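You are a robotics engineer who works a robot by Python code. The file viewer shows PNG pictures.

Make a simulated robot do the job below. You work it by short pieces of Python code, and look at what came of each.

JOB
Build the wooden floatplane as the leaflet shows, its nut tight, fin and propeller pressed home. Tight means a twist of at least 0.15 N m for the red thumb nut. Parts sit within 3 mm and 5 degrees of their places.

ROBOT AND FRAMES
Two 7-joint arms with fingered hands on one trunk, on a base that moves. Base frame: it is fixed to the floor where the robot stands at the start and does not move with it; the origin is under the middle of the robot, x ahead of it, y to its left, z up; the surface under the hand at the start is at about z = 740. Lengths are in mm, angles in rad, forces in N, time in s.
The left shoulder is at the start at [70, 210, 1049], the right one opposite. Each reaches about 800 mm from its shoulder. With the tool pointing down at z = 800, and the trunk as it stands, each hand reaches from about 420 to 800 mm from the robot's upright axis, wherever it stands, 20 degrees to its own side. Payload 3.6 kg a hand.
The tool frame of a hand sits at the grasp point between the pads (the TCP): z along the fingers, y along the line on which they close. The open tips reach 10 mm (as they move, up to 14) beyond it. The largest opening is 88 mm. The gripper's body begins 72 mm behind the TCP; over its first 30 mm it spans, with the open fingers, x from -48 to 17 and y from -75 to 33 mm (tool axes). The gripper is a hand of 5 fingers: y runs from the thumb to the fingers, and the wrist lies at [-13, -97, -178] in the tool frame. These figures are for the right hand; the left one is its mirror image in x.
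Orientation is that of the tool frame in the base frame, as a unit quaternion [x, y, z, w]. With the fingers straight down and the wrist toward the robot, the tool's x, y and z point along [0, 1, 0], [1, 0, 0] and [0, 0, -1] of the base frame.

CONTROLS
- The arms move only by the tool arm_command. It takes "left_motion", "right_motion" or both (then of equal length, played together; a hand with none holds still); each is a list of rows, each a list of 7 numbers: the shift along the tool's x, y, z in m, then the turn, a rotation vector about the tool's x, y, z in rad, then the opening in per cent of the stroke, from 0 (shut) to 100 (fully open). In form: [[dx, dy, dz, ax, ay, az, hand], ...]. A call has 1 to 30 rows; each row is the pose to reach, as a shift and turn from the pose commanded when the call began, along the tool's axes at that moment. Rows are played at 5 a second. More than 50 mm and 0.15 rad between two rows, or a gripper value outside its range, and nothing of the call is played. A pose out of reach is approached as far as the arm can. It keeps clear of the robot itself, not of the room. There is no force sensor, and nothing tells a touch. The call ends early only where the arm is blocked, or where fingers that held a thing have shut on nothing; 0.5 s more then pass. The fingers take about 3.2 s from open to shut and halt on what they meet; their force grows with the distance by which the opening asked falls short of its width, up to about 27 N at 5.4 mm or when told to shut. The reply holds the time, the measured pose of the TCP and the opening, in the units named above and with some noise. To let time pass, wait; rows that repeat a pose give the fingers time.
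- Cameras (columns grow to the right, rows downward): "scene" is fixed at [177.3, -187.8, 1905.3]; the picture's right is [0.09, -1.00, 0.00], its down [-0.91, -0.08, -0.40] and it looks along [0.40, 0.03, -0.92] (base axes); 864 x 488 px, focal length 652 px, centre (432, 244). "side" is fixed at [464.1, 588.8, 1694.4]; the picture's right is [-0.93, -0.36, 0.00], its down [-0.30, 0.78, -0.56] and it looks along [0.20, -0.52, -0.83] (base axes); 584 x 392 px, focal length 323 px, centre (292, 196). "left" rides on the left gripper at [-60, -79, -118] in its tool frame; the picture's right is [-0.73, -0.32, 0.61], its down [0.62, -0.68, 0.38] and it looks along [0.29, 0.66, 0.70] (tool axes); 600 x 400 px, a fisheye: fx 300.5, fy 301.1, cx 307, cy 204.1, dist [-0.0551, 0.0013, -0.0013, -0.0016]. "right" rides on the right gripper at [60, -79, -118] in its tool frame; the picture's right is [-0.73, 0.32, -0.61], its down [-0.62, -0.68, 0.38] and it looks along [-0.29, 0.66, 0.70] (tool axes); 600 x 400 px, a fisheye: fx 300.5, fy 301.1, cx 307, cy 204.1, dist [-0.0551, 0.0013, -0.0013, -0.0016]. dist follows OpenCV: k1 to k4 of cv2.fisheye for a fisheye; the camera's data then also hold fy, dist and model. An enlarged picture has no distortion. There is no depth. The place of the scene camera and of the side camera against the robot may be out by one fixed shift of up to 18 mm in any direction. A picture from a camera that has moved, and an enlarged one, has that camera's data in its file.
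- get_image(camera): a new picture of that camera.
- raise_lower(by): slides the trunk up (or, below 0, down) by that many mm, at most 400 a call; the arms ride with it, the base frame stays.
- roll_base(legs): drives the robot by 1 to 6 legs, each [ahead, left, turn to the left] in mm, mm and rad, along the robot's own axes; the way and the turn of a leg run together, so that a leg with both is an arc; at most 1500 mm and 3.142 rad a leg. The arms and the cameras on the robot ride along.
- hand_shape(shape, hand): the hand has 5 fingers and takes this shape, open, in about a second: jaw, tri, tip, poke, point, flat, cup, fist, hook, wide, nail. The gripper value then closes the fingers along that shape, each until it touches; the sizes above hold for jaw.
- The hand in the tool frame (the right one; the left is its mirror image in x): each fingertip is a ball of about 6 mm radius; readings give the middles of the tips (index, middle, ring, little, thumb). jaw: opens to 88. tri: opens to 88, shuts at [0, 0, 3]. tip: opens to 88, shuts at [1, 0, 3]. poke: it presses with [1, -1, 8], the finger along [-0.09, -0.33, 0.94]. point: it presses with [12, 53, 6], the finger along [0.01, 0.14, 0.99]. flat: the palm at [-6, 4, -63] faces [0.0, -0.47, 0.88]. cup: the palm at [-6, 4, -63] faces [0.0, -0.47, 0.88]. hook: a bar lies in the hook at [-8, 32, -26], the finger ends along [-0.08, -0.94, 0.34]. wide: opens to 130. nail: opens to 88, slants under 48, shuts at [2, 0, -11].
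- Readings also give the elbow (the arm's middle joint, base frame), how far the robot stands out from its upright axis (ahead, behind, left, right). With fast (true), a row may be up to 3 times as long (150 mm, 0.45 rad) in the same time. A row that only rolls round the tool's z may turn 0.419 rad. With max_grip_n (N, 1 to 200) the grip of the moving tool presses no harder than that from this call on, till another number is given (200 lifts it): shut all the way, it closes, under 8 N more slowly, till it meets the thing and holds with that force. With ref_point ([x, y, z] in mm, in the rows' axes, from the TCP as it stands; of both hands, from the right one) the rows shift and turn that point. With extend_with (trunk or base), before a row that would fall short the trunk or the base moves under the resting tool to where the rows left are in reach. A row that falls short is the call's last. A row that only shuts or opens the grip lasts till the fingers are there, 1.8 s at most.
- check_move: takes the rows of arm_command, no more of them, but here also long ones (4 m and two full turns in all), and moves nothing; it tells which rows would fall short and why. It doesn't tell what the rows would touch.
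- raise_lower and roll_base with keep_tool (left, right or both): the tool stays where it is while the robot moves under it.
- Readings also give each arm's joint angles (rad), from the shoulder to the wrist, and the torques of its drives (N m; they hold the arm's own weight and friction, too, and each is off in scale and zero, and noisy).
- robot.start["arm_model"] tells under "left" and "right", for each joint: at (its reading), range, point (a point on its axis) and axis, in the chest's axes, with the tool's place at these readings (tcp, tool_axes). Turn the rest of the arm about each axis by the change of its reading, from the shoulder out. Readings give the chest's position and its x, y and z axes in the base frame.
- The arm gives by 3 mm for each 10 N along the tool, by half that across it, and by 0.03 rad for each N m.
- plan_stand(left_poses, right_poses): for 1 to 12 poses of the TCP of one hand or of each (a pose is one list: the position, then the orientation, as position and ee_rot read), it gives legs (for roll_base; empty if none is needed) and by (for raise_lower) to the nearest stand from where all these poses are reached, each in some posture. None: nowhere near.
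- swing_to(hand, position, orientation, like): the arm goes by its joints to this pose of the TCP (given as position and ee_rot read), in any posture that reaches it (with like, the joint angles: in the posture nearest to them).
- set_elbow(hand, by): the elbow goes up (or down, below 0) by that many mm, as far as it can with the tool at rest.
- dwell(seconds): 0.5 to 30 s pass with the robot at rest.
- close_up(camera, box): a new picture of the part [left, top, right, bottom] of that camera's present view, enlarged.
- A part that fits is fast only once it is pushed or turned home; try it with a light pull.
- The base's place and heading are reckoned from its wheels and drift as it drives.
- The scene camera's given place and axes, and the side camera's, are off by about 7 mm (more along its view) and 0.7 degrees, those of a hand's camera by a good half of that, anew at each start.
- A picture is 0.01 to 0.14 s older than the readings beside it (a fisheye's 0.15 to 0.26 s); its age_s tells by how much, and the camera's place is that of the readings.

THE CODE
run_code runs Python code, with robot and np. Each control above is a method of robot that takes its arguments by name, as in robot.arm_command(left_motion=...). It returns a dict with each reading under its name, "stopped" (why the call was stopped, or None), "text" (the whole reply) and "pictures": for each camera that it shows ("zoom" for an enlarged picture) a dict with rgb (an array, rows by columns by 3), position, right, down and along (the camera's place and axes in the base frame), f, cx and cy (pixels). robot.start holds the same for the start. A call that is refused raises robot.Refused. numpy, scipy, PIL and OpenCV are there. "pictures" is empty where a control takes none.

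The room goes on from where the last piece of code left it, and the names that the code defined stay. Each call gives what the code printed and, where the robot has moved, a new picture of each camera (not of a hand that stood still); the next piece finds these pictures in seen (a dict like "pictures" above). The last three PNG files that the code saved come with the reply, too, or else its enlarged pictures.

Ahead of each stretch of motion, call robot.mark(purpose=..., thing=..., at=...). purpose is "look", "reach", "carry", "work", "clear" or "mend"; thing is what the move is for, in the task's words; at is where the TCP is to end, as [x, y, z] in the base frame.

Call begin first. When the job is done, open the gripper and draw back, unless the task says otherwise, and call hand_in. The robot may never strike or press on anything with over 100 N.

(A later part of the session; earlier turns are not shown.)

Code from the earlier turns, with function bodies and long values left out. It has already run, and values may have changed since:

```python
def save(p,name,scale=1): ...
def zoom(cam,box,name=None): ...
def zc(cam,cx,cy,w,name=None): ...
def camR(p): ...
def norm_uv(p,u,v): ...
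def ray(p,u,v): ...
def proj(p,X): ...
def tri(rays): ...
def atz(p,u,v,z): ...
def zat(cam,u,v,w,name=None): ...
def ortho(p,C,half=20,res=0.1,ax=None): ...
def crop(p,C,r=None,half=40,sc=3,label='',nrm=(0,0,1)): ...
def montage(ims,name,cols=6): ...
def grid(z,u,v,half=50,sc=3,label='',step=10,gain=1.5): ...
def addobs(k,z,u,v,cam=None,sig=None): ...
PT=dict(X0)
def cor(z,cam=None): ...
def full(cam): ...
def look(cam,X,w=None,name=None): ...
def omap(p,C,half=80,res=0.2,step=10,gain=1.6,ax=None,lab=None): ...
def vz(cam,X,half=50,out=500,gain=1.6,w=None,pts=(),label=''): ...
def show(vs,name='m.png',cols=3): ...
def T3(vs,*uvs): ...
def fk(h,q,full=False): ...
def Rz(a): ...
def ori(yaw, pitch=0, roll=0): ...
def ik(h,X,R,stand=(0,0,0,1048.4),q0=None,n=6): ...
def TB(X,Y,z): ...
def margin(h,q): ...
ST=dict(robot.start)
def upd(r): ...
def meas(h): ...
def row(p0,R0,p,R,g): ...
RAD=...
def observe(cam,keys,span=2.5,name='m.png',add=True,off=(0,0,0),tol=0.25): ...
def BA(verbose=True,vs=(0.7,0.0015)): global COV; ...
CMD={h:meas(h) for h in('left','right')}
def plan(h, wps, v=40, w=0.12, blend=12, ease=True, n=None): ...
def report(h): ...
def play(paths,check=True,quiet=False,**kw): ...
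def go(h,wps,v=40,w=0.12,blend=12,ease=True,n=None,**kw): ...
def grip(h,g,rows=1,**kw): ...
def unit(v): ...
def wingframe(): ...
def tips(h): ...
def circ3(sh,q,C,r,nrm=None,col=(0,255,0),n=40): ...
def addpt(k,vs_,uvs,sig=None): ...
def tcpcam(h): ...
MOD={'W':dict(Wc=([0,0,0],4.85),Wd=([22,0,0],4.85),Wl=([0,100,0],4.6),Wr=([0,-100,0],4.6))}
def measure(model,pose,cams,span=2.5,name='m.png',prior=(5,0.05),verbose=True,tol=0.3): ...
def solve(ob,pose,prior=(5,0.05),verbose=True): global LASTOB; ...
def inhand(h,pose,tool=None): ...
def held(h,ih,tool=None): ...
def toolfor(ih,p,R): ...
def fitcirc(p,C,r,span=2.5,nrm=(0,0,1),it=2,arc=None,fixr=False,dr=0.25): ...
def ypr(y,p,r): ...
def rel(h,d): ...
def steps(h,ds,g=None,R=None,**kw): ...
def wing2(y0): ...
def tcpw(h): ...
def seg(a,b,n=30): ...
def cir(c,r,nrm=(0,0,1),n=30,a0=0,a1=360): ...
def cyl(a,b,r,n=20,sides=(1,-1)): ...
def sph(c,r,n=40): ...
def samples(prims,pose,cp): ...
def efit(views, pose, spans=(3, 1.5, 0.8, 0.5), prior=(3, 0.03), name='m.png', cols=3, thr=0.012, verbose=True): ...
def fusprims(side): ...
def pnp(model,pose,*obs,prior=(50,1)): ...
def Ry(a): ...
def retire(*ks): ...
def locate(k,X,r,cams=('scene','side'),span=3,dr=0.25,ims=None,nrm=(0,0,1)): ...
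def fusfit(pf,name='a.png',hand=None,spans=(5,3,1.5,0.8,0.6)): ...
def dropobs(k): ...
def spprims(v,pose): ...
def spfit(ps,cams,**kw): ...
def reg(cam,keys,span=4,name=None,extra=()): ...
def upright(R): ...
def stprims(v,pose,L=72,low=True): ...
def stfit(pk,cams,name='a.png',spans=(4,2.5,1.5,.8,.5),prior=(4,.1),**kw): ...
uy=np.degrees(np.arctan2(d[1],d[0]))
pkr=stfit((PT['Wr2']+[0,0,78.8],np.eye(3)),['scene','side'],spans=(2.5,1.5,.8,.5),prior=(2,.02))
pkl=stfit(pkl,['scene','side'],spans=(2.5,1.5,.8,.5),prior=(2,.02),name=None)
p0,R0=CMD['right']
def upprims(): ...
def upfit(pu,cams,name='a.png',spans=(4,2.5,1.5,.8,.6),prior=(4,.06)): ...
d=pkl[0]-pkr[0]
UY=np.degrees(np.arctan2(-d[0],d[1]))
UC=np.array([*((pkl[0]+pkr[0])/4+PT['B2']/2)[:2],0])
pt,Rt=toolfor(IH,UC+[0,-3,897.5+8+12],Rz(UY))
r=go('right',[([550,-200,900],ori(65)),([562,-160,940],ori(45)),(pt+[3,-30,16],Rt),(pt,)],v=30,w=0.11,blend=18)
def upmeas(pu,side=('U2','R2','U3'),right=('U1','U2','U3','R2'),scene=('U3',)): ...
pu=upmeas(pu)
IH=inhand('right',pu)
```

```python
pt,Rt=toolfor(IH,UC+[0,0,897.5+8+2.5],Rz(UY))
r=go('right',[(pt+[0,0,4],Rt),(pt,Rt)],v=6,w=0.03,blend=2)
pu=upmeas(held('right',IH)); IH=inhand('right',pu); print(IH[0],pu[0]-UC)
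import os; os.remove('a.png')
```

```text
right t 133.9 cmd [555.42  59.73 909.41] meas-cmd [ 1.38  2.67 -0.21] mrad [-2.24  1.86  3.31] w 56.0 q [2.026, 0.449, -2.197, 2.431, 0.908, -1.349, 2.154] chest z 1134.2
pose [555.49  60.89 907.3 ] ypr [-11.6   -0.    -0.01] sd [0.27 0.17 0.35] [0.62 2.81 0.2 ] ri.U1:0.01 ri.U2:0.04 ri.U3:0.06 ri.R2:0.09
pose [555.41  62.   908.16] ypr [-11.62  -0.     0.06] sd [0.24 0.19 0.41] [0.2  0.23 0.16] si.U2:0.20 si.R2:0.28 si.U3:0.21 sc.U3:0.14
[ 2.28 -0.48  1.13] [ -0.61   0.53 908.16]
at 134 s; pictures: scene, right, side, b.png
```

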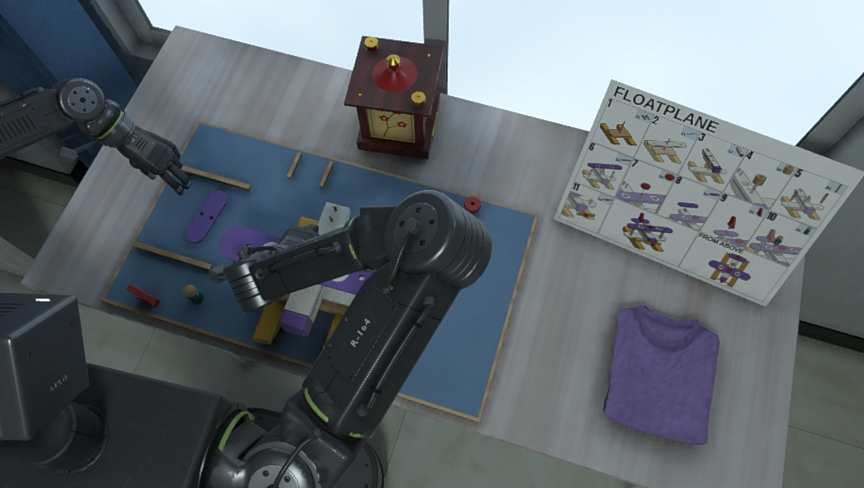

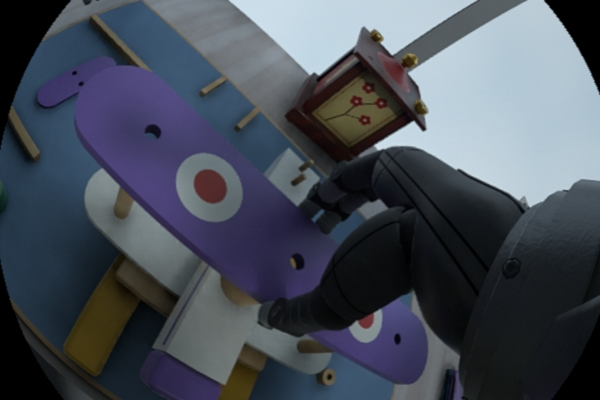

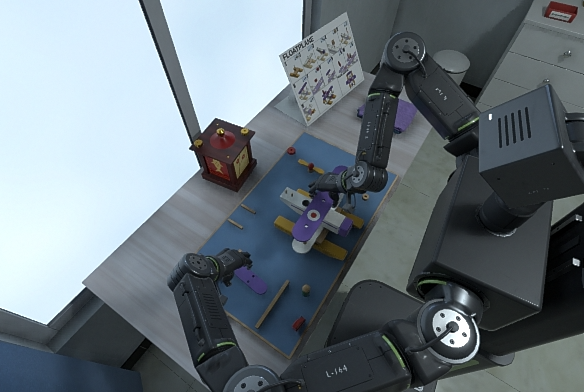

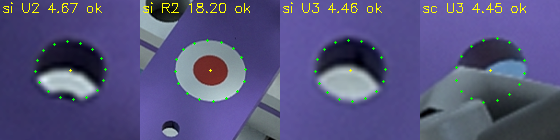

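```python
r=steps('right',[[0.5,-0.5,z] for z in(-1,-3,-6,-10,-14.5,-17.7)],R=Rz(0.25)@CMD['right'][1])
pu=upmeas(held('right',IH),side=('R2','U3'),right=('U1','U3','R2')); IH=inhand('right',pu); print(IH[0],pu[0]-UC)
print(pu[0]+pu[1]@[0,100,-8]-pkl[0],pu[0]+pu[1]@[0,-100,-8]-pkr[0])
show([vz('right',PT['B2'],15,400,w=90),vz('left',pkl[0],40,400,w=100),vz('side',PT['B2'],15,400)],'c.png')
```

```text
right t 135.5 cmd [555.92  59.23 891.71] meas-cmd [1.18 2.37 0.49] mrad [-0.65  3.11 -2.34] w 54.8 q [2.03, 0.394, -2.276, 2.414, 0.857, -1.304, 2.222] chest z 1135.0
pose [556.41  60.71 891.43] ypr [-10.79  -0.     0.18] sd [0.41 0.19 0.53] [0.65 2.81 0.26] ri.U1:0.02 ri.U3:0.06 ri.R2:0.07
pose [556.47  61.12 890.95] ypr [-10.79  -0.     0.15] sd [0.36 0.2  0.5 ] [0.22 0.23 0.21] si.R2:0.07 si.U3:0.09 sc.U3:0.01
[1.99 0.16 0.68] [  0.45  -0.36 890.95]
[-0.7  -0.28  2.81] [ 1.2  -0.24  2.4 ]
at 135 s; pictures: scene, right, side, a.png, b.png, c.png
```

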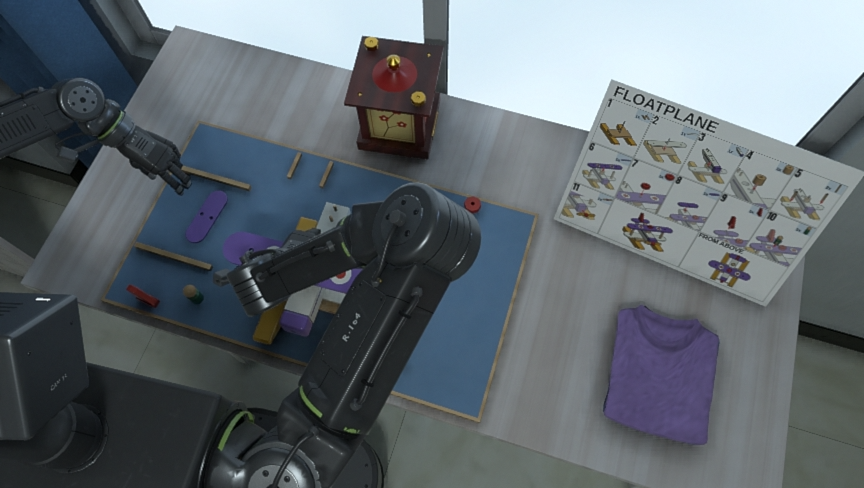

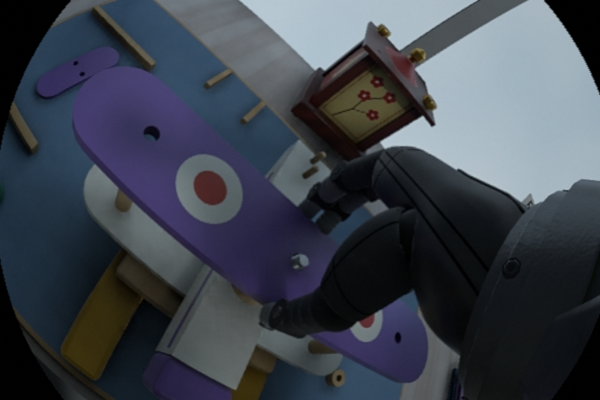

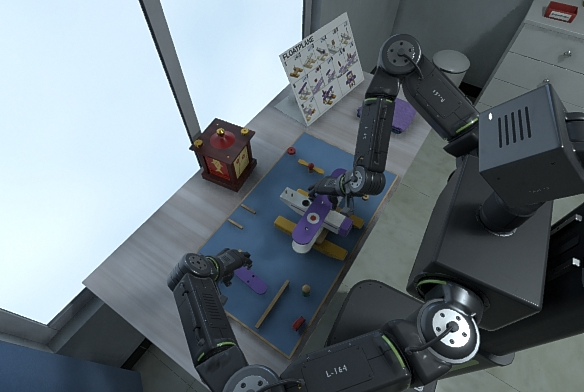

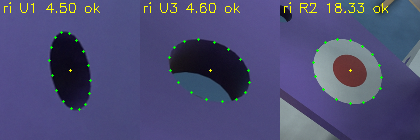

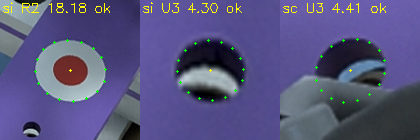

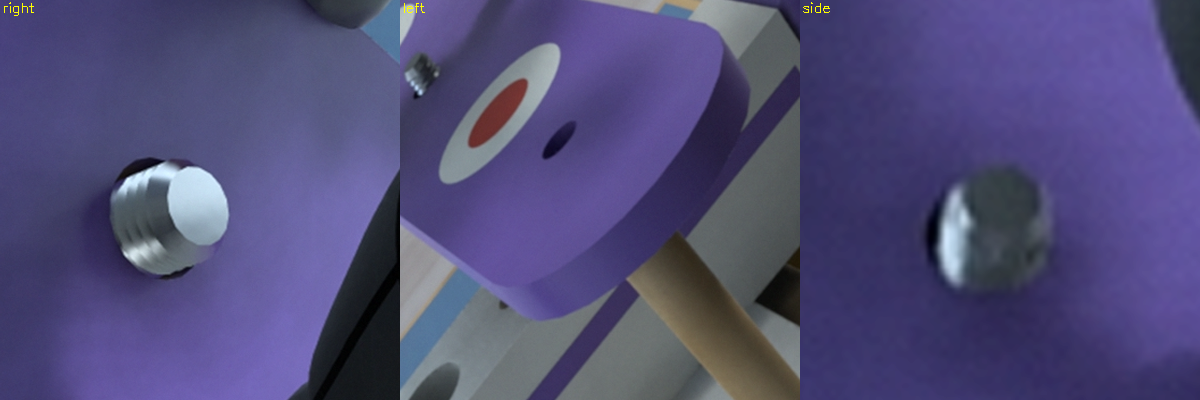

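```python
r=steps('right',[[-0.3,0.1,z] for z in(-0.7,-2,-3.5,-5.5,-7.5,-8.8)],R=Rz(-0.45)@CMD['right'][1])
a=measure(MOD['U'],held('right',IH),{'right':['U1','U3','R2']},span=4,name='a.png',prior=(4,.05))
pu=measure(MOD['U'],a,{'side':['R2','U3'],'scene':['U3','R1']},span=3,name='b.png',prior=(2,.004))
print(pu[0]+pu[1]@[0,100,-8]-pkl[0],pu[0]+pu[1]@[0,-100,-8]-pkr[0])
```

```text
right t 137.3 cmd [555.62  59.33 882.91] meas-cmd [1.28 2.17 0.69] mrad [-2.23  1.86  6.8 ] w 54.8 q [2.002, 0.391, -2.288, 2.41, 0.824, -1.311, 2.238] chest z 1135.0
pose [555.99  59.78 882.82] ypr [-11.24  -0.     0.1 ] sd [0.41 0.19 0.53] [0.66 2.81 0.27] ri.U1:0.03 ri.U3:0.06 ri.R2:0.08
pose [555.36  60.74 882.5 ] ypr [-11.26  -0.     0.09] sd [0.2  0.15 0.41] [0.2  0.23 0.11] si.R2:0.09 si.U3:0.08 sc.U3:0.00 sc.R1:0.03
[-1.01 -0.82 -5.74] [-0.71 -0.47 -5.95]
at 137 s; pictures: scene, right, side, a.png, b.png
```

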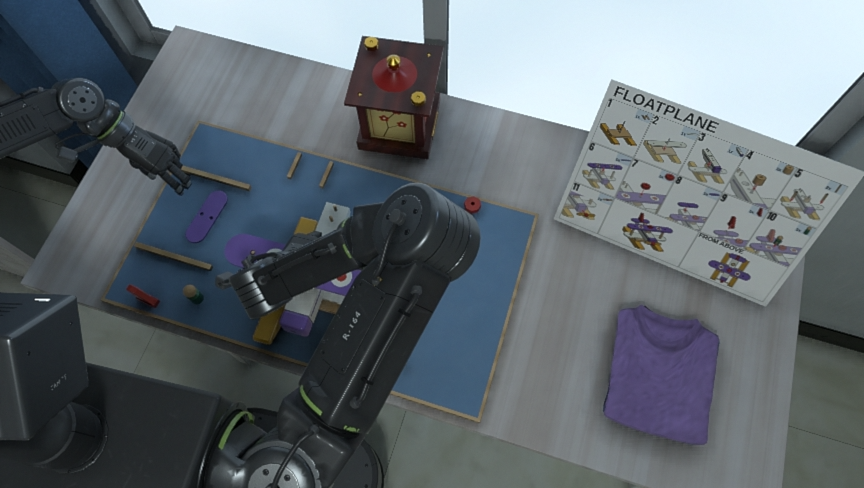

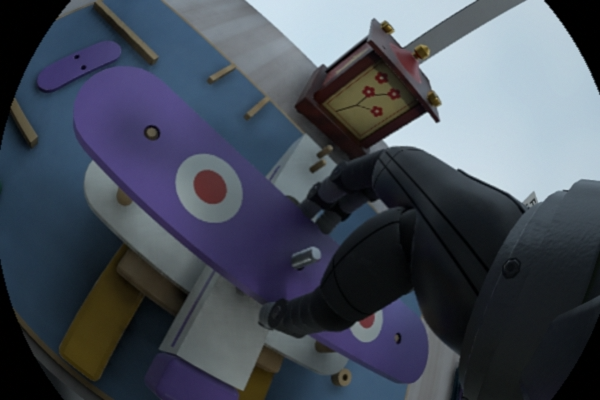

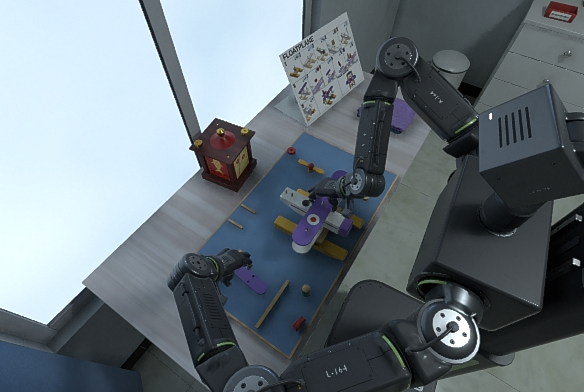

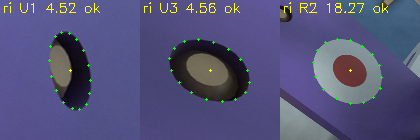

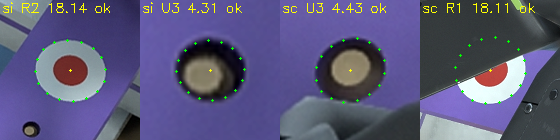

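```python
robot.mark(purpose='clear',thing='upper wing',at=list(rel('right',[0,0,45])))
r=grip('right',82,max_grip_n=4,quiet=True)
Gn=PT['N']+[0,0,-3.5]; Rn=ori(20.5)
robot.mark(purpose='reach',thing='red thumb nut',at=list(Gn))
r=go('right',[(rel('right',[0,0,45]),),([680,-100,925],),(Gn+[-8,8,75],Rn,58),(Gn+[0,0,26],)],v=38,blend=12)
reg('right',['N']); xr,Rr=tcpw('right')
pu=upfit((UC+[0,0,882.3],Rz(UY)),['scene','side'],name=None,spans=(2.5,1.5,.8,.6))
PT['R1b']=pu[0]+pu[1]@[0,-60,0];PT['R2b']=pu[0]+pu[1]@[0,60,0];RAD['R1b']=RAD['R2b']=18
vs=[vz('scene',PT['B2']-[0,0,40],150,700,w=330),vz('side',PT['B2']-[0,0,40],150,700,w=130)]; show(vs,'a.png')
vs=[vz(c,PT['B2'],10,300,pts=[PT['B2']]) for c in('scene','side')]; show(vs,'b.png')
STAND=(169.8,197,-7.9,1134.5)
for h,ys in(('right',range(170,-50,-20)),('left',range(30,-200,-20))):
    for y in ys:
        e,q,el=ik(h,PT['B2']+[0,0,0],ori(y),STAND,n=4); print(h,y,round(e,1),q,round(margin(h,q),2),el)
```

```text
right t 143.3 cmd [ 758.74 -211.66  786.31] meas-cmd [1.16 0.76 0.49] mrad [-2.78 -0.5   0.4 ] w 51.1 q [1.41, 0.836, -1.892, 1.11, 1.95, -0.51, -0.431] chest z 1134.4
reg right [-0.11  1.76 -0.34 -1.76 -0.15 -0.14] N:0.04
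right registered true-cmd [-1.31 -0.58 -1.08] [-6.16 -0.54 -0.1 ]
efit [555.72  60.94 882.23] ypr [-11.22  -0.32   0.03] sd [0.04 0.03 0.07] [0.09 0.36 0.03] scene:137/0.07 scene:136/0.09 side:150/0.07 side:143/0.09
right 170 0.0 [ 1.86  0.35 -2.17  1.63  2.45 -1.41 -2.18] 0.01 [ 481.42 -143.89 1205.39]
right 150 0.0 [ 1.77  0.51 -2.03  1.69  2.38 -1.32 -1.86] 0.1 [ 465.09 -185.   1178.03]
right 130 0.0 [ 1.66  0.66 -1.87  1.79  2.26 -1.2  -1.51] 0.21 [ 441.61 -221.27 1148.77]
right 110 0.0 [ 1.54  0.79 -1.72  1.91  2.07 -1.07 -1.12] 0.34 [ 414.68 -249.08 1122.36]
right 90 0.0 [ 1.43  0.89 -1.6   2.05  1.82 -0.95 -0.68] 0.46 [ 389.58 -267.93 1103.82]
right 70 0.0 [ 1.37  0.95 -1.55  2.18  1.49 -0.88 -0.16] 0.33 [ 372.19 -278.69 1095.4 ]
right 50 0.0 [ 1.39  0.97 -1.6   2.3   1.13 -0.91  0.43] 0.21 [ 368.86 -281.28 1098.78]
right 30 0.0 [ 1.54  0.91 -1.79  2.39  0.84 -1.03  1.03] 0.12 [ 386.01 -272.16 1123.35]
right 10 0.0 [ 1.82  0.73 -2.08  2.43  0.74 -1.16  1.64] 0.08 [ 422.27 -237.16 1182.1 ]
right -10 0.0 [ 2.04  0.45 -2.28  2.41  0.86 -1.23  2.18] 0.1 [ 452.76 -169.38 1248.47]
right -30 0.0 [ 2.18  0.19 -2.36  2.34  1.13 -1.21  2.56] 0.17 [ 461.21  -95.42 1293.47]
left 30 0.0 [ 2.15 -0.34 -2.18  1.77  1.68 -1.28  2.6 ] 0.06 [ 490.13  237.29 1274.39]
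left 10 0.0 [ 2.12 -0.23 -2.15  1.92  1.41 -1.22  2.45] 0.17 [ 508.34  266.08 1273.61]
left -10 0.0 [ 2.04 -0.09 -2.12  2.03  1.14 -1.17  2.23] 0.25 [ 532.67  306.13 1259.83]
left -30 0.0 [ 1.91  0.09 -2.06  2.1   0.93 -1.1   1.88] 0.31 [ 557.57  358.18 1225.95]
left -50 0.0 [ 1.72  0.28 -1.92  2.1   0.87 -1.    1.38] 0.41 [ 571.05  411.14 1172.22]
left -70 0.0 [ 1.55  0.39 -1.75  2.05  1.03 -0.9   0.77] 0.47 [ 569.81  443.37 1124.52]
left -90 0.0 [ 1.47  0.41 -1.65  1.94  1.35 -0.85  0.15] 0.57 [ 567.08  450.47 1102.78]
left -110 0.0 [ 1.46  0.37 -1.63  1.8   1.71 -0.9  -0.45] 0.52 [ 568.66  439.18 1100.48]
left -130 0.0 [ 1.5   0.29 -1.67  1.64  2.01 -1.03 -0.95] 0.39 [ 572.22  414.22 1110.98]
left -150 0.0 [ 1.57  0.18 -1.77  1.47  2.24 -1.18 -1.38] 0.23 [ 573.22  378.69 1131.11]
left -170 0.0 [ 1.66  0.03 -1.9   1.32  2.41 -1.35 -1.76] 0.06 [ 567.45  336.59 1153.19]
left -190 0.0 [ 1.89 -0.22 -2.29  1.19  2.81 -1.41 -2.29] 0.0 [ 536.67  269.53 1209.47]
at 143 s; pictures: scene, right, side, a.png, b.png
```

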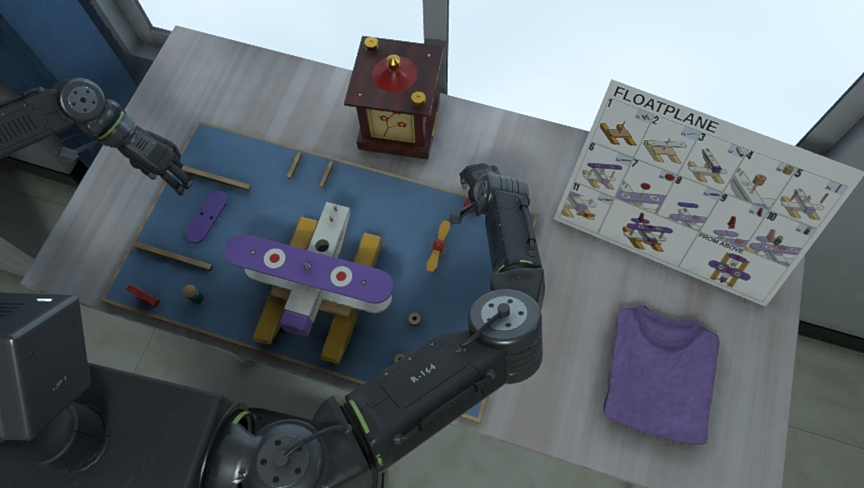

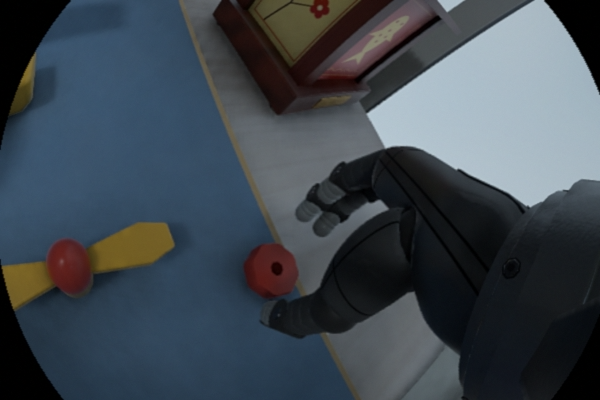

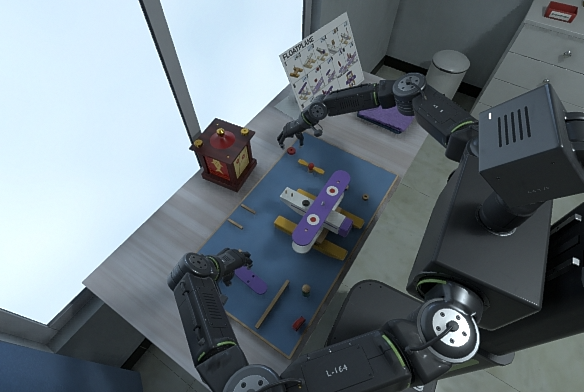

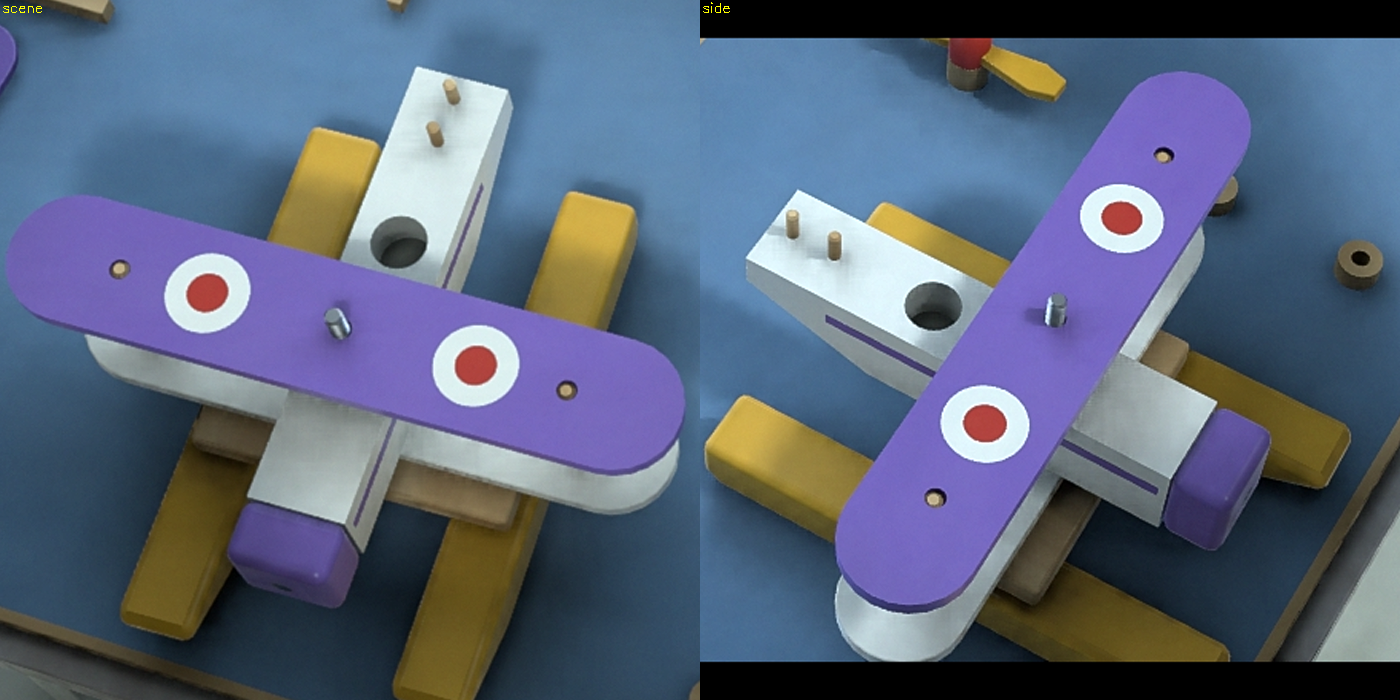

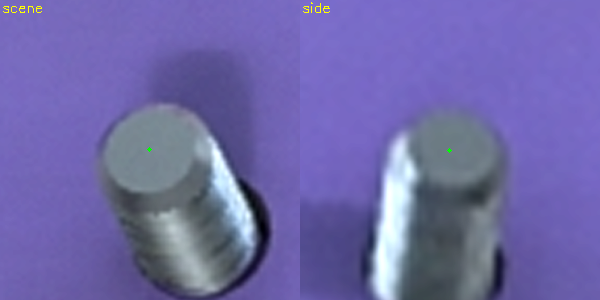

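```python
PT['B2']=PT['B2']+[0,-0.15,0]
r=go('right',[(Gn+[0.5,0,0],None,52)],v=12,quiet=True)
r=grip('right',0,max_grip_n=12); print(r['right_fingertips'])
NH=15.1
def nutprims(v,pose):
    c=pose[1].T@(v['position']-pose[0]); pr=[cir([0,0,0],4.15,n=24)]; cs=[16*np.array([np.cos(a),np.sin(a),0]) for a in np.radians(np.arange(9)*45)]
    for i in range(8):
        a,b=cs[i],cs[i+1]; a,b=a+(b-a)*.12,b+(a-b)*.12; pr.append(seg(a,b,8))
        if (c-(a+b)/2)@unit(a+b)>0: pr.append(seg(a-[0,0,NH],b-[0,0,NH],8))
    return pr
def nutfit(pn,cams,name='a.png',spans=(3,2,1.2,.7,.5),prior=(4,.1)):
    V=[vz(c,pn[0]+[0,0,-7],28,450,w={'left':70,'right':120}.get(c),gain=2) for c in cams]
    pn=efit([(v,nutprims(v,pn)) for v in V],pn,name=name,spans=spans,prior=prior,cols=4); print('axis',pn[1][:,2]*57.3,'bottom-bolt',pn[0]+pn[1]@[0,0,-NH]-PT['B2']); return pn
reg('right',['N']); pn=nutfit((PT['N'],Rz(-2)),['right','side'],name='b.png')
IH=inhand('right',pn); print(IH[0])
robot.mark(purpose='carry',thing='red thumb nut',at=list(PT['B2']+[0,0,10]))
pt,Rt=toolfor(IH,PT['B2']+[2,-3,NH+12],Rz(120)@upright(pn[1])); p0=CMD['right'][0]
r=go('right',[(p0+[-8,8,65],),(pt+[75,-95,12],ori(100)),(pt+[8,-10,10],Rt),(pt,)],v=36,w=0.13,blend=20)
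reg('right',['R1b','R2b']); reg('left',['T1','T2','R2b'])
pn=nutfit(held('right',IH),['scene','side','right','left'])
```

```text
right t 146.2 cmd [ 759.24 -211.66  760.31] meas-cmd [ 0.96  1.26 -0.11] mrad [-2.78 -0.5   0.4 ] w 24.6 q [1.33, 0.799, -1.843, 1.033, 1.981, -0.492, -0.503] chest z 1134.4
[[8.0, 16.7, 3.4], [-7.6, 17.6, 2.4], [-19.6, -6.0, -50.9], [-30.7, -7.4, -55.4], [0.1, -19.6, 2.3]]
reg right [-1.19  1.78 -0.29 -1.55 -1.07  0.19] N:0.04
efit [ 759.33 -211.8   763.42] ypr [ 0.04 -1.75 -2.89] sd [0.11 0.11 0.17] [0.52 0.57 1.06] right:94/0.17 side:97/0.12
axis [-1.75  2.89 57.2 ] bottom-bolt [ 203.97 -273.96 -149.15]
[-0.16  0.04 -3.11]
right t 151.7 cmd [557.66  58.09 921.5 ] meas-cmd [ 0.94  0.41 -0.9 ] mrad [-2.17  1.54  1.16] w 25.2 q [1.773, 0.564, -1.944, 1.73, 2.36, -1.337, -1.637] chest z 1132.9
reg right [-1.03  0.56 -0.59 -0.65 -1.23 -0.06] R1b:0.03
reg left [-0.98  0.08  0.36 -0.09 -1.53  1.47] T1:0.01 T2:0.05 R2b:0.02
efit [558.53  59.94 924.2 ] ypr [120.01   3.02   4.51] sd [0.06 0.06 0.05] [0.22 0.31 1.04] scene:100/0.15 side:100/0.21 right:95/0.20 left:100/0.09
axis [ 2.39  4.86 57.04] bottom-bolt [ 2.08 -2.74 11.67]
at 152 s; pictures: scene, right, side, b.png, a.png
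```

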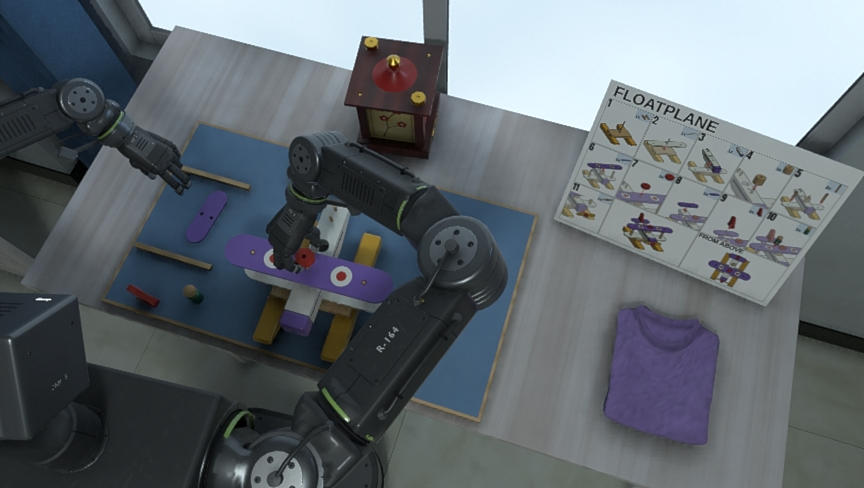

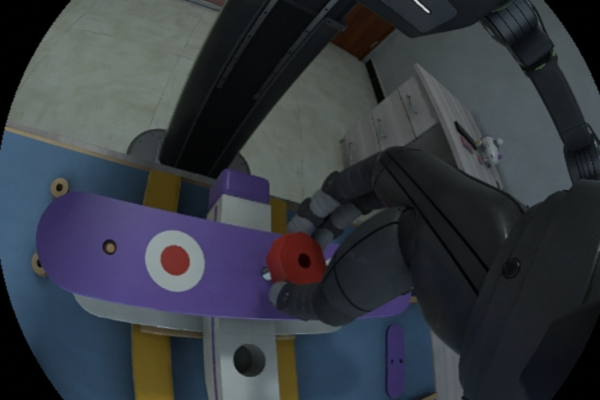

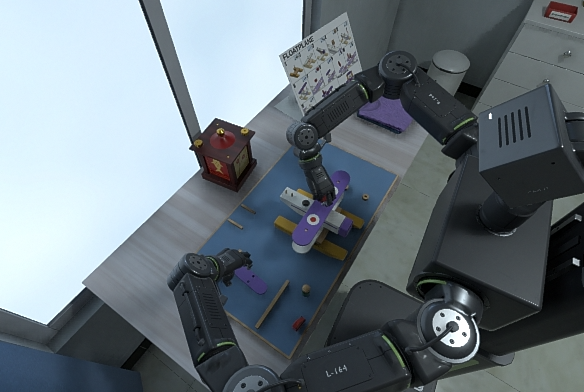

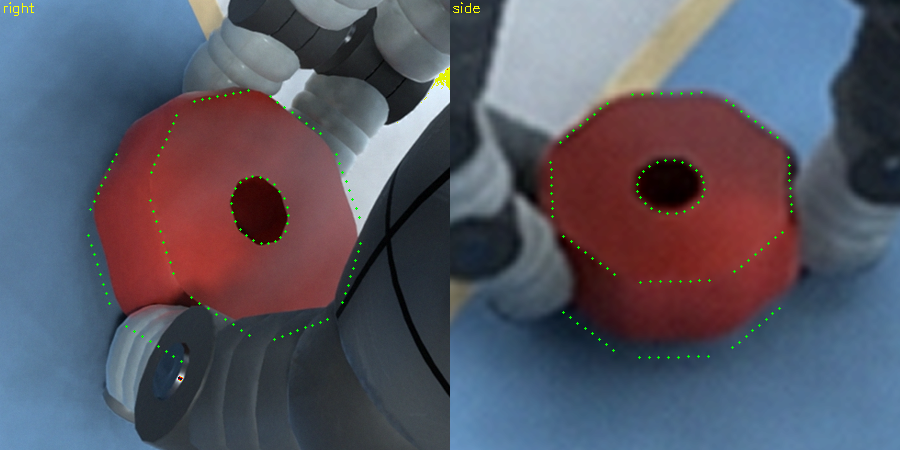

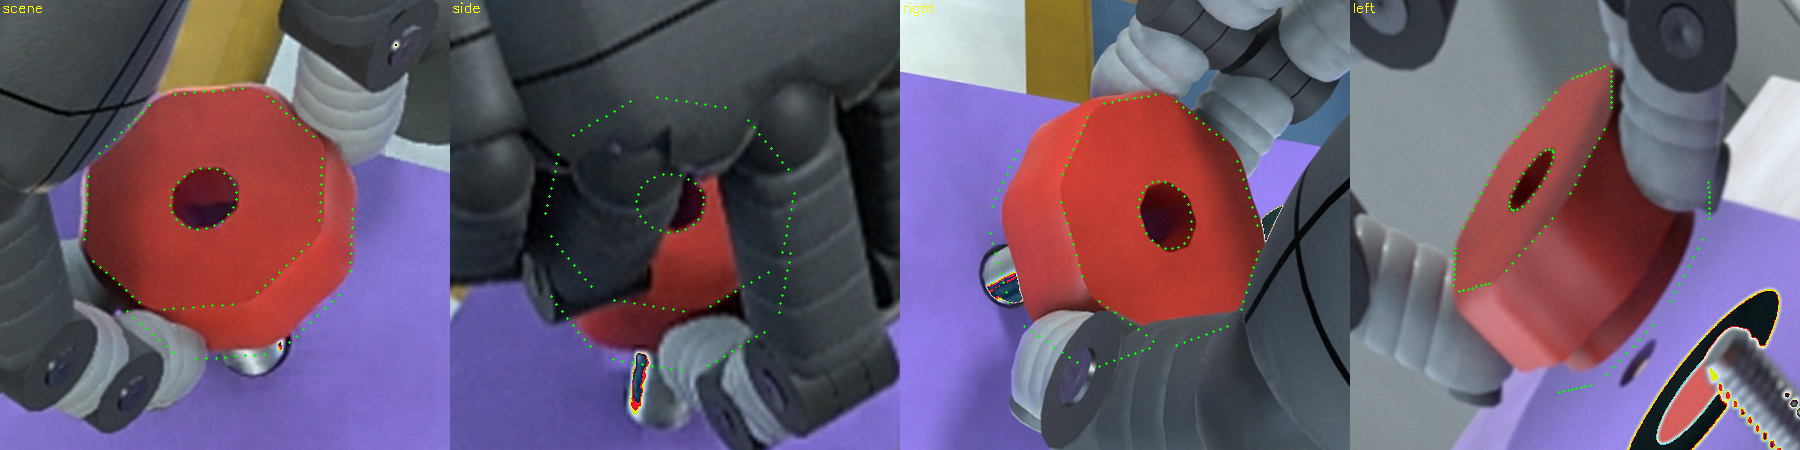

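```python
def nutprims(v,pose):
    c=pose[1].T@(v['position']-pose[0]); pr=[cir([0,0,0],4.15,n=24)]; cs=[16.15*np.array([np.cos(a),np.sin(a),0]) for a in np.radians(np.arange(9)*45)]
    for i in range(8):
        a,b=cs[i],cs[i+1]; a,b=a+(b-a)*.12,b+(a-b)*.12; pr.append(seg(a,b,8))
        if (c-(a+b)/2)@unit(a+b)>0: pr.append(seg(a-[0,0,KH],b-[0,0,KH],8))
    return pr
for KH in(10,10.5,11,11.5): 
    q=nutfit((pn[0],upright(pn[1])),['scene','right','left'],name=None)
KH=10.7
def nutfit(pn,cams,name='a.png',spans=(3,2,1.2,.7,.5),prior=(4,.1)):
    V=[vz(c,pn[0]+[0,0,-9],30,450,w={'left':70,'right':130}.get(c),gain=1.8) for c in cams]
    pn=efit([(v,nutprims(v,pn)) for v in V],pn,name=name,spans=spans,prior=prior,cols=4); print('axis',pn[1][:,2]*57.3,'bottom-bolt',pn[0]+pn[1]@[0,0,-NH]-PT['B2']); return pn
pn=nutfit(q,['scene','right','left']); print('tool axis',-CMD['right'][1][:,2]*57.3)
```

```text
efit [558.57  59.83 924.22] ypr [119.99   2.65   4.39] sd [0.06 0.07 0.05] [0.28 0.27 0.96] scene:106/0.10 right:87/0.25 left:112/0.11
axis [ 2.48  4.48 57.07] bottom-bolt [ 2.09 -2.75 11.68]
efit [558.57  59.87 924.19] ypr [119.95   2.78   4.45] sd [0.06 0.08 0.04] [0.23 0.28 1.06] scene:93/0.11 right:83/0.23 left:99/0.08
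axis [ 2.47  4.62 57.06] bottom-bolt [ 2.1  -2.74 11.66]
efit [558.56  59.84 924.17] ypr [119.88   2.85   4.41] sd [0.06 0.08 0.04] [0.23 0.3  1.02] scene:92/0.09 right:95/0.27 left:115/0.09
axis [ 2.4   4.65 57.06] bottom-bolt [ 2.11 -2.79 11.64]
efit [558.5   59.78 924.22] ypr [119.88   2.59   4.42] sd [0.06 0.07 0.04] [0.27 0.25 0.99] scene:102/0.10 right:97/0.26 left:119/0.10
axis [ 2.54  4.44 57.07] bottom-bolt [ 2.01 -2.79 11.69]
efit [558.6   59.93 924.15] ypr [119.72   2.77   4.69] sd [0.06 0.09 0.05] [0.25 0.32 1.04] scene:89/0.11 right:82/0.19 left:113/0.10
axis [ 2.7   4.72 57.04] bottom-bolt [ 2.07 -2.71 11.62]
tool axis [ 1.62  2.96 57.2 ]
at 152 s; pictures: a.png
```

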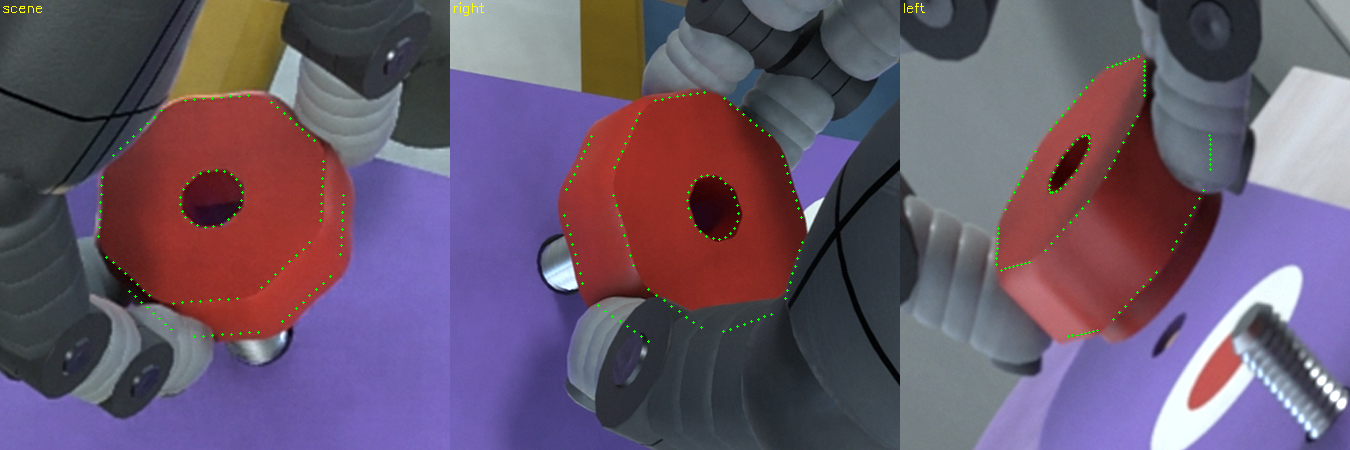

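```python
IH=inhand('right',pn); pt,Rt=toolfor(IH,PT['B2']+[0,0,NH+2],upright(pn[1]))
r=go('right',[(pt+[0,0,3],Rt),(pt,Rt)],v=6,w=0.04,blend=2)
reg('right',['R1b','R2b']); reg('left',['T1','T2','R2b'])
pn=nutfit(held('right',IH),['scene','right','left']); print(ST['right_joint torques'])
q=nutfit(pn,['scene','left'],name=None)
```

```text
right t 153.3 cmd [555.    59.78 911.76] meas-cmd [ 1.2   1.62 -0.36] mrad [0.22 4.69 3.1 ] w 23.3 q [1.735, 0.623, -1.923, 1.778, 2.334, -1.267, -1.688] chest z 1132.9
reg right [-0.24 -0.17 -0.08  0.13 -0.24  0.11] R1b:0.01
reg left [-1.02  0.06  0.46 -0.13 -1.55  1.38] T1:0.01 T2:0.04 R2b:0.02
efit [554.61  59.46 914.58] ypr [118.12  -1.1    1.  ] sd [0.07 0.07 0.04] [0.2  0.3  1.05] scene:93/0.21 right:80/0.11 left:114/0.08
axis [ 1.4  -0.5  57.28] bottom-bolt [-1.58 -1.8   1.99]
[12.44, -1.08, 6.05, -0.15, 0.35, -0.06, 0.04]
efit [554.78  60.46 914.8 ] ypr [119.15  -1.13   0.71] sd [0.08 0.08 0.04] [0.21 0.26 1.36] scene:96/0.11 left:114/0.07
axis [ 1.17 -0.64 57.28] bottom-bolt [-1.35 -0.77  2.21]
at 153 s; pictures: scene, right, side, a.png
```

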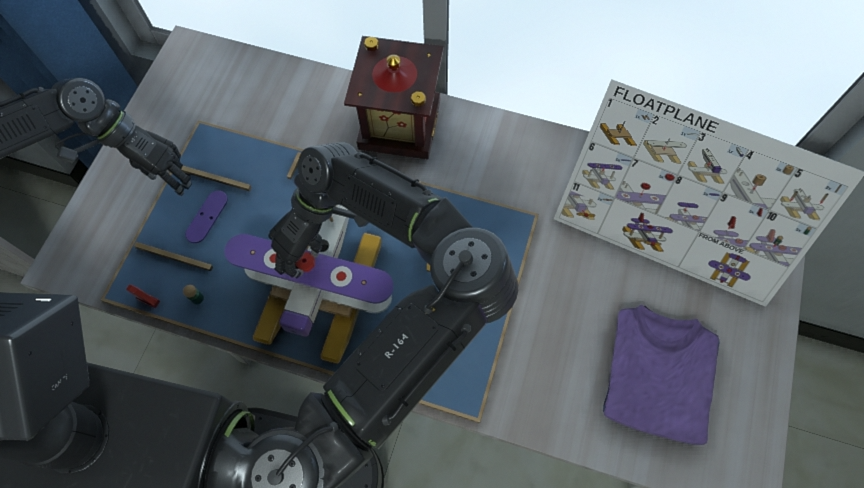

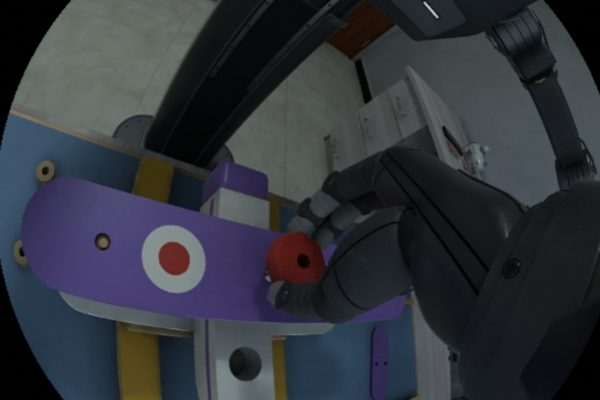

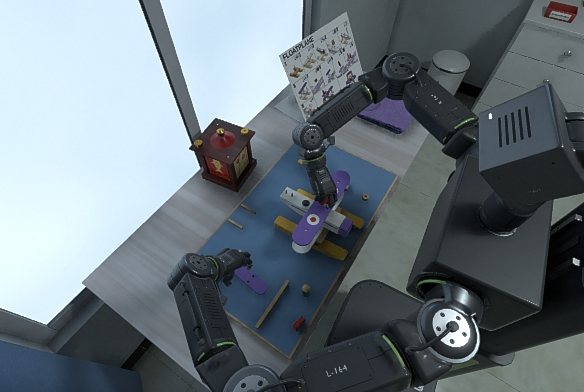

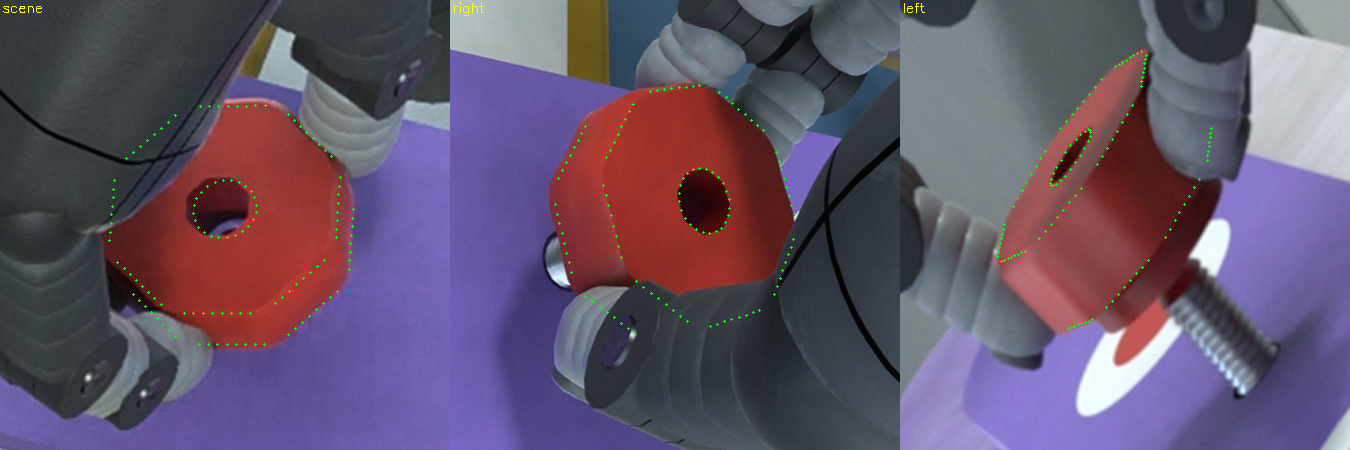

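```python
IH=inhand('right',q)
r=steps('right',[[1.3,0.8,-0.5],[1.3,0.8,-1.8]])
reg('left',['T1','T2','R2b'])
pn=nutfit(held('right',IH),['scene','left'],spans=(2,1.2,.7,.5)); print(ST['right_joint torques'])
```

```text
right t 154.0 cmd [556.3   60.58 909.96] meas-cmd [-0.1   2.42  0.34] mrad [0.22 4.69 3.1 ] w 23.3 q [1.731, 0.616, -1.922, 1.772, 2.334, -1.267, -1.688] chest z 1132.9
reg left [-1.04  0.01  0.41  0.06 -1.57  1.49] T1:0.02 T2:0.03 R2b:0.02
efit [556.24  62.4  913.98] ypr [119.63  -1.19   0.81] sd [0.08 0.07 0.04] [0.21 0.29 1.28] scene:96/0.10 left:118/0.08
axis [ 1.29 -0.63 57.28] bottom-bolt [0.07 1.17 1.39]
[12.54, -0.98, 5.31, -0.14, 0.36, 0.01, 0.0]
at 154 s; pictures: scene, side, a.png
```

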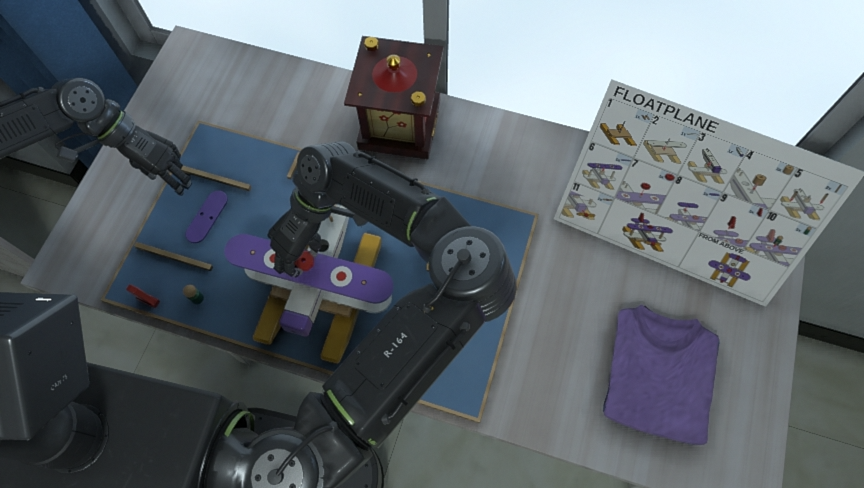

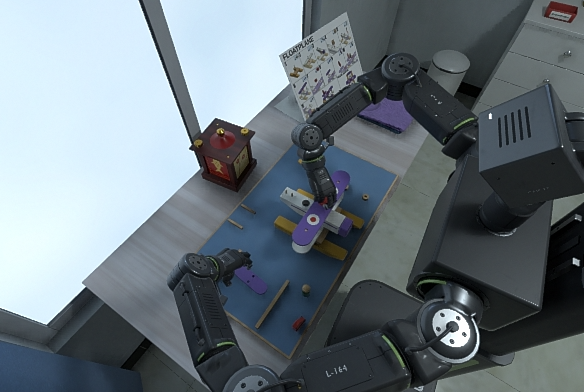

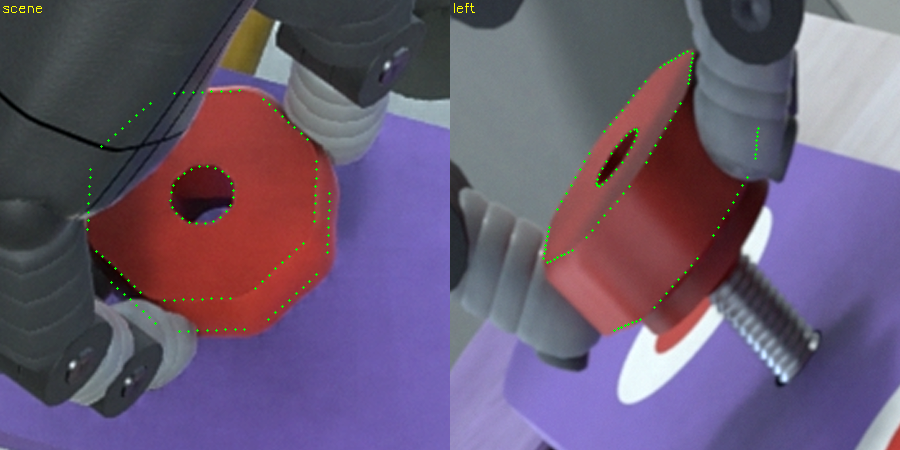

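```python
IH=inhand('right',pn)
r=steps('right',[[-0.1,-0.8,-0.6],[-0.1,-0.8,-2],[-0.1,-0.8,-3.2],[-0.1,-0.8,-4.2]])
reg('left',['T1','T2','R2b'])
pn=nutfit(held('right',IH),['scene','left'],spans=(3,2,1.2,.7,.5)); print(ST['right_joint torques'])
```

```text
right t 155.2 cmd [556.2   59.78 905.76] meas-cmd [ 0.4   1.82 -0.86] mrad [0.22 4.69 3.1 ] w 23.1 q [1.749, 0.609, -1.957, 1.77, 2.351, -1.248, -1.709] chest z 1132.6
reg left [-1.1   0.16  0.44 -0.35 -1.72  1.16] T1:0.01 T2:0.05 R2b:0.01
efit [556.27  61.84 908.66] ypr [119.93  -0.5    0.63] sd [0.07 0.07 0.04] [0.22 0.24 1.12] scene:95/0.09 left:116/0.07
axis [ 0.8  -0.12 57.29] bottom-bolt [ 0.24  0.47 -3.94]
[13.86, -1.37, 5.89, 0.15, 0.59, 0.05, -0.06]
at 155 s; pictures: scene, right, side, a.png
```

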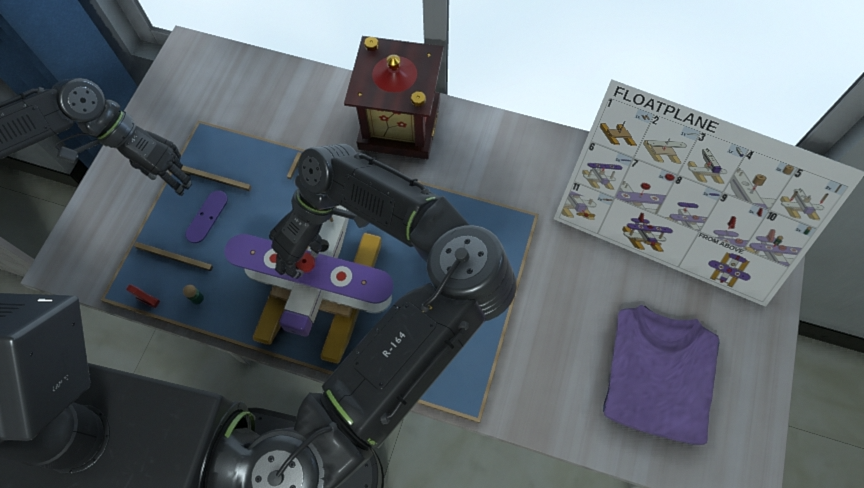

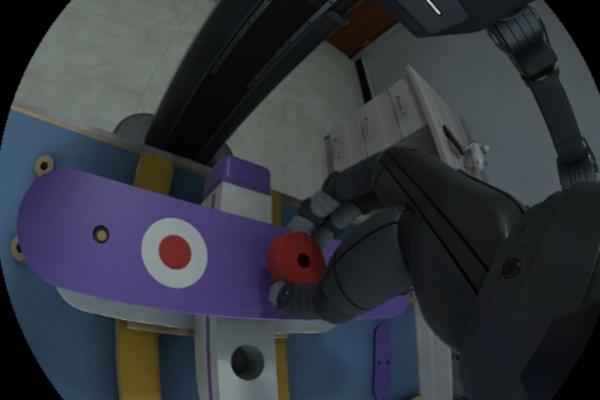

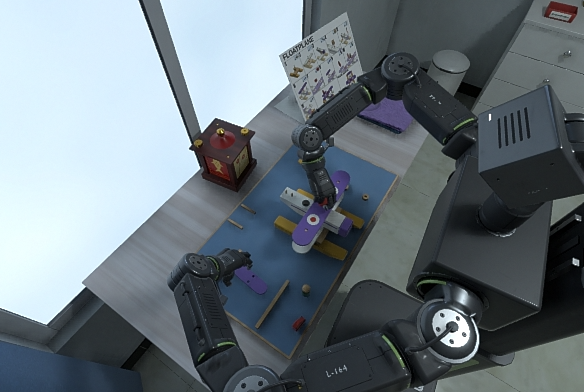

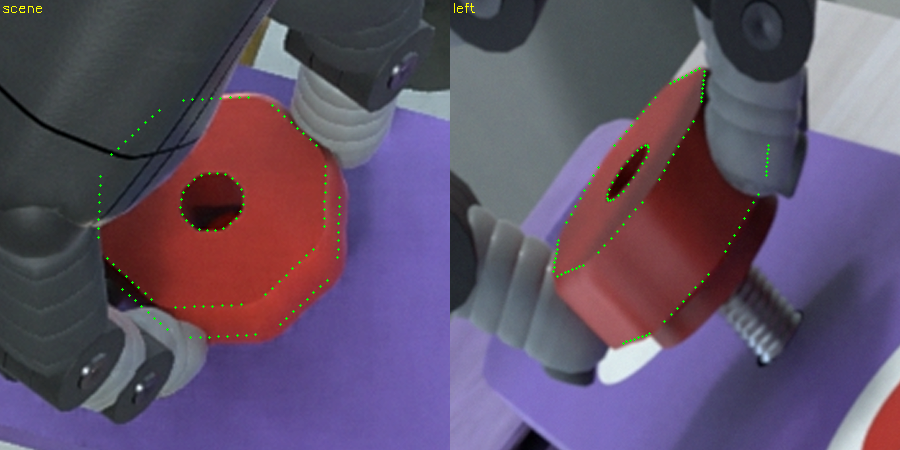

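```python
IH=inhand('right',pn)
r=steps('right',[[-0.15,-0.2,-1.5],[-0.2,-0.3,-3.2]])
reg('left',['T1','T2','R2b'])
pn=nutfit(held('right',IH),['scene','left'],spans=(3,2,1.2,.7,.5)); print(ST['right_joint torques'])
```

```text
right t 156.0 cmd [556.    59.48 902.56] meas-cmd [ 1.1   1.42 -0.46] mrad [0.22 4.69 3.1 ] w 23.4 q [1.742, 0.609, -1.958, 1.766, 2.346, -1.244, -1.712] chest z 1132.7
reg left [-1.02  0.1   0.42 -0.13 -1.55  1.45] T1:0.01 T2:0.03 R2b:0.02
efit [556.26  61.37 906.06] ypr [119.83  -0.78  -0.17] sd [0.07 0.08 0.04] [0.2  0.23 1.08] scene:95/0.10 left:117/0.05
axis [ 0.24 -0.76 57.29] bottom-bolt [ 0.38  0.18 -6.53]
[12.83, -1.29, 5.77, -0.17, 0.3, -0.01, 0.05]
at 156 s; pictures: scene, right, side, a.png
```

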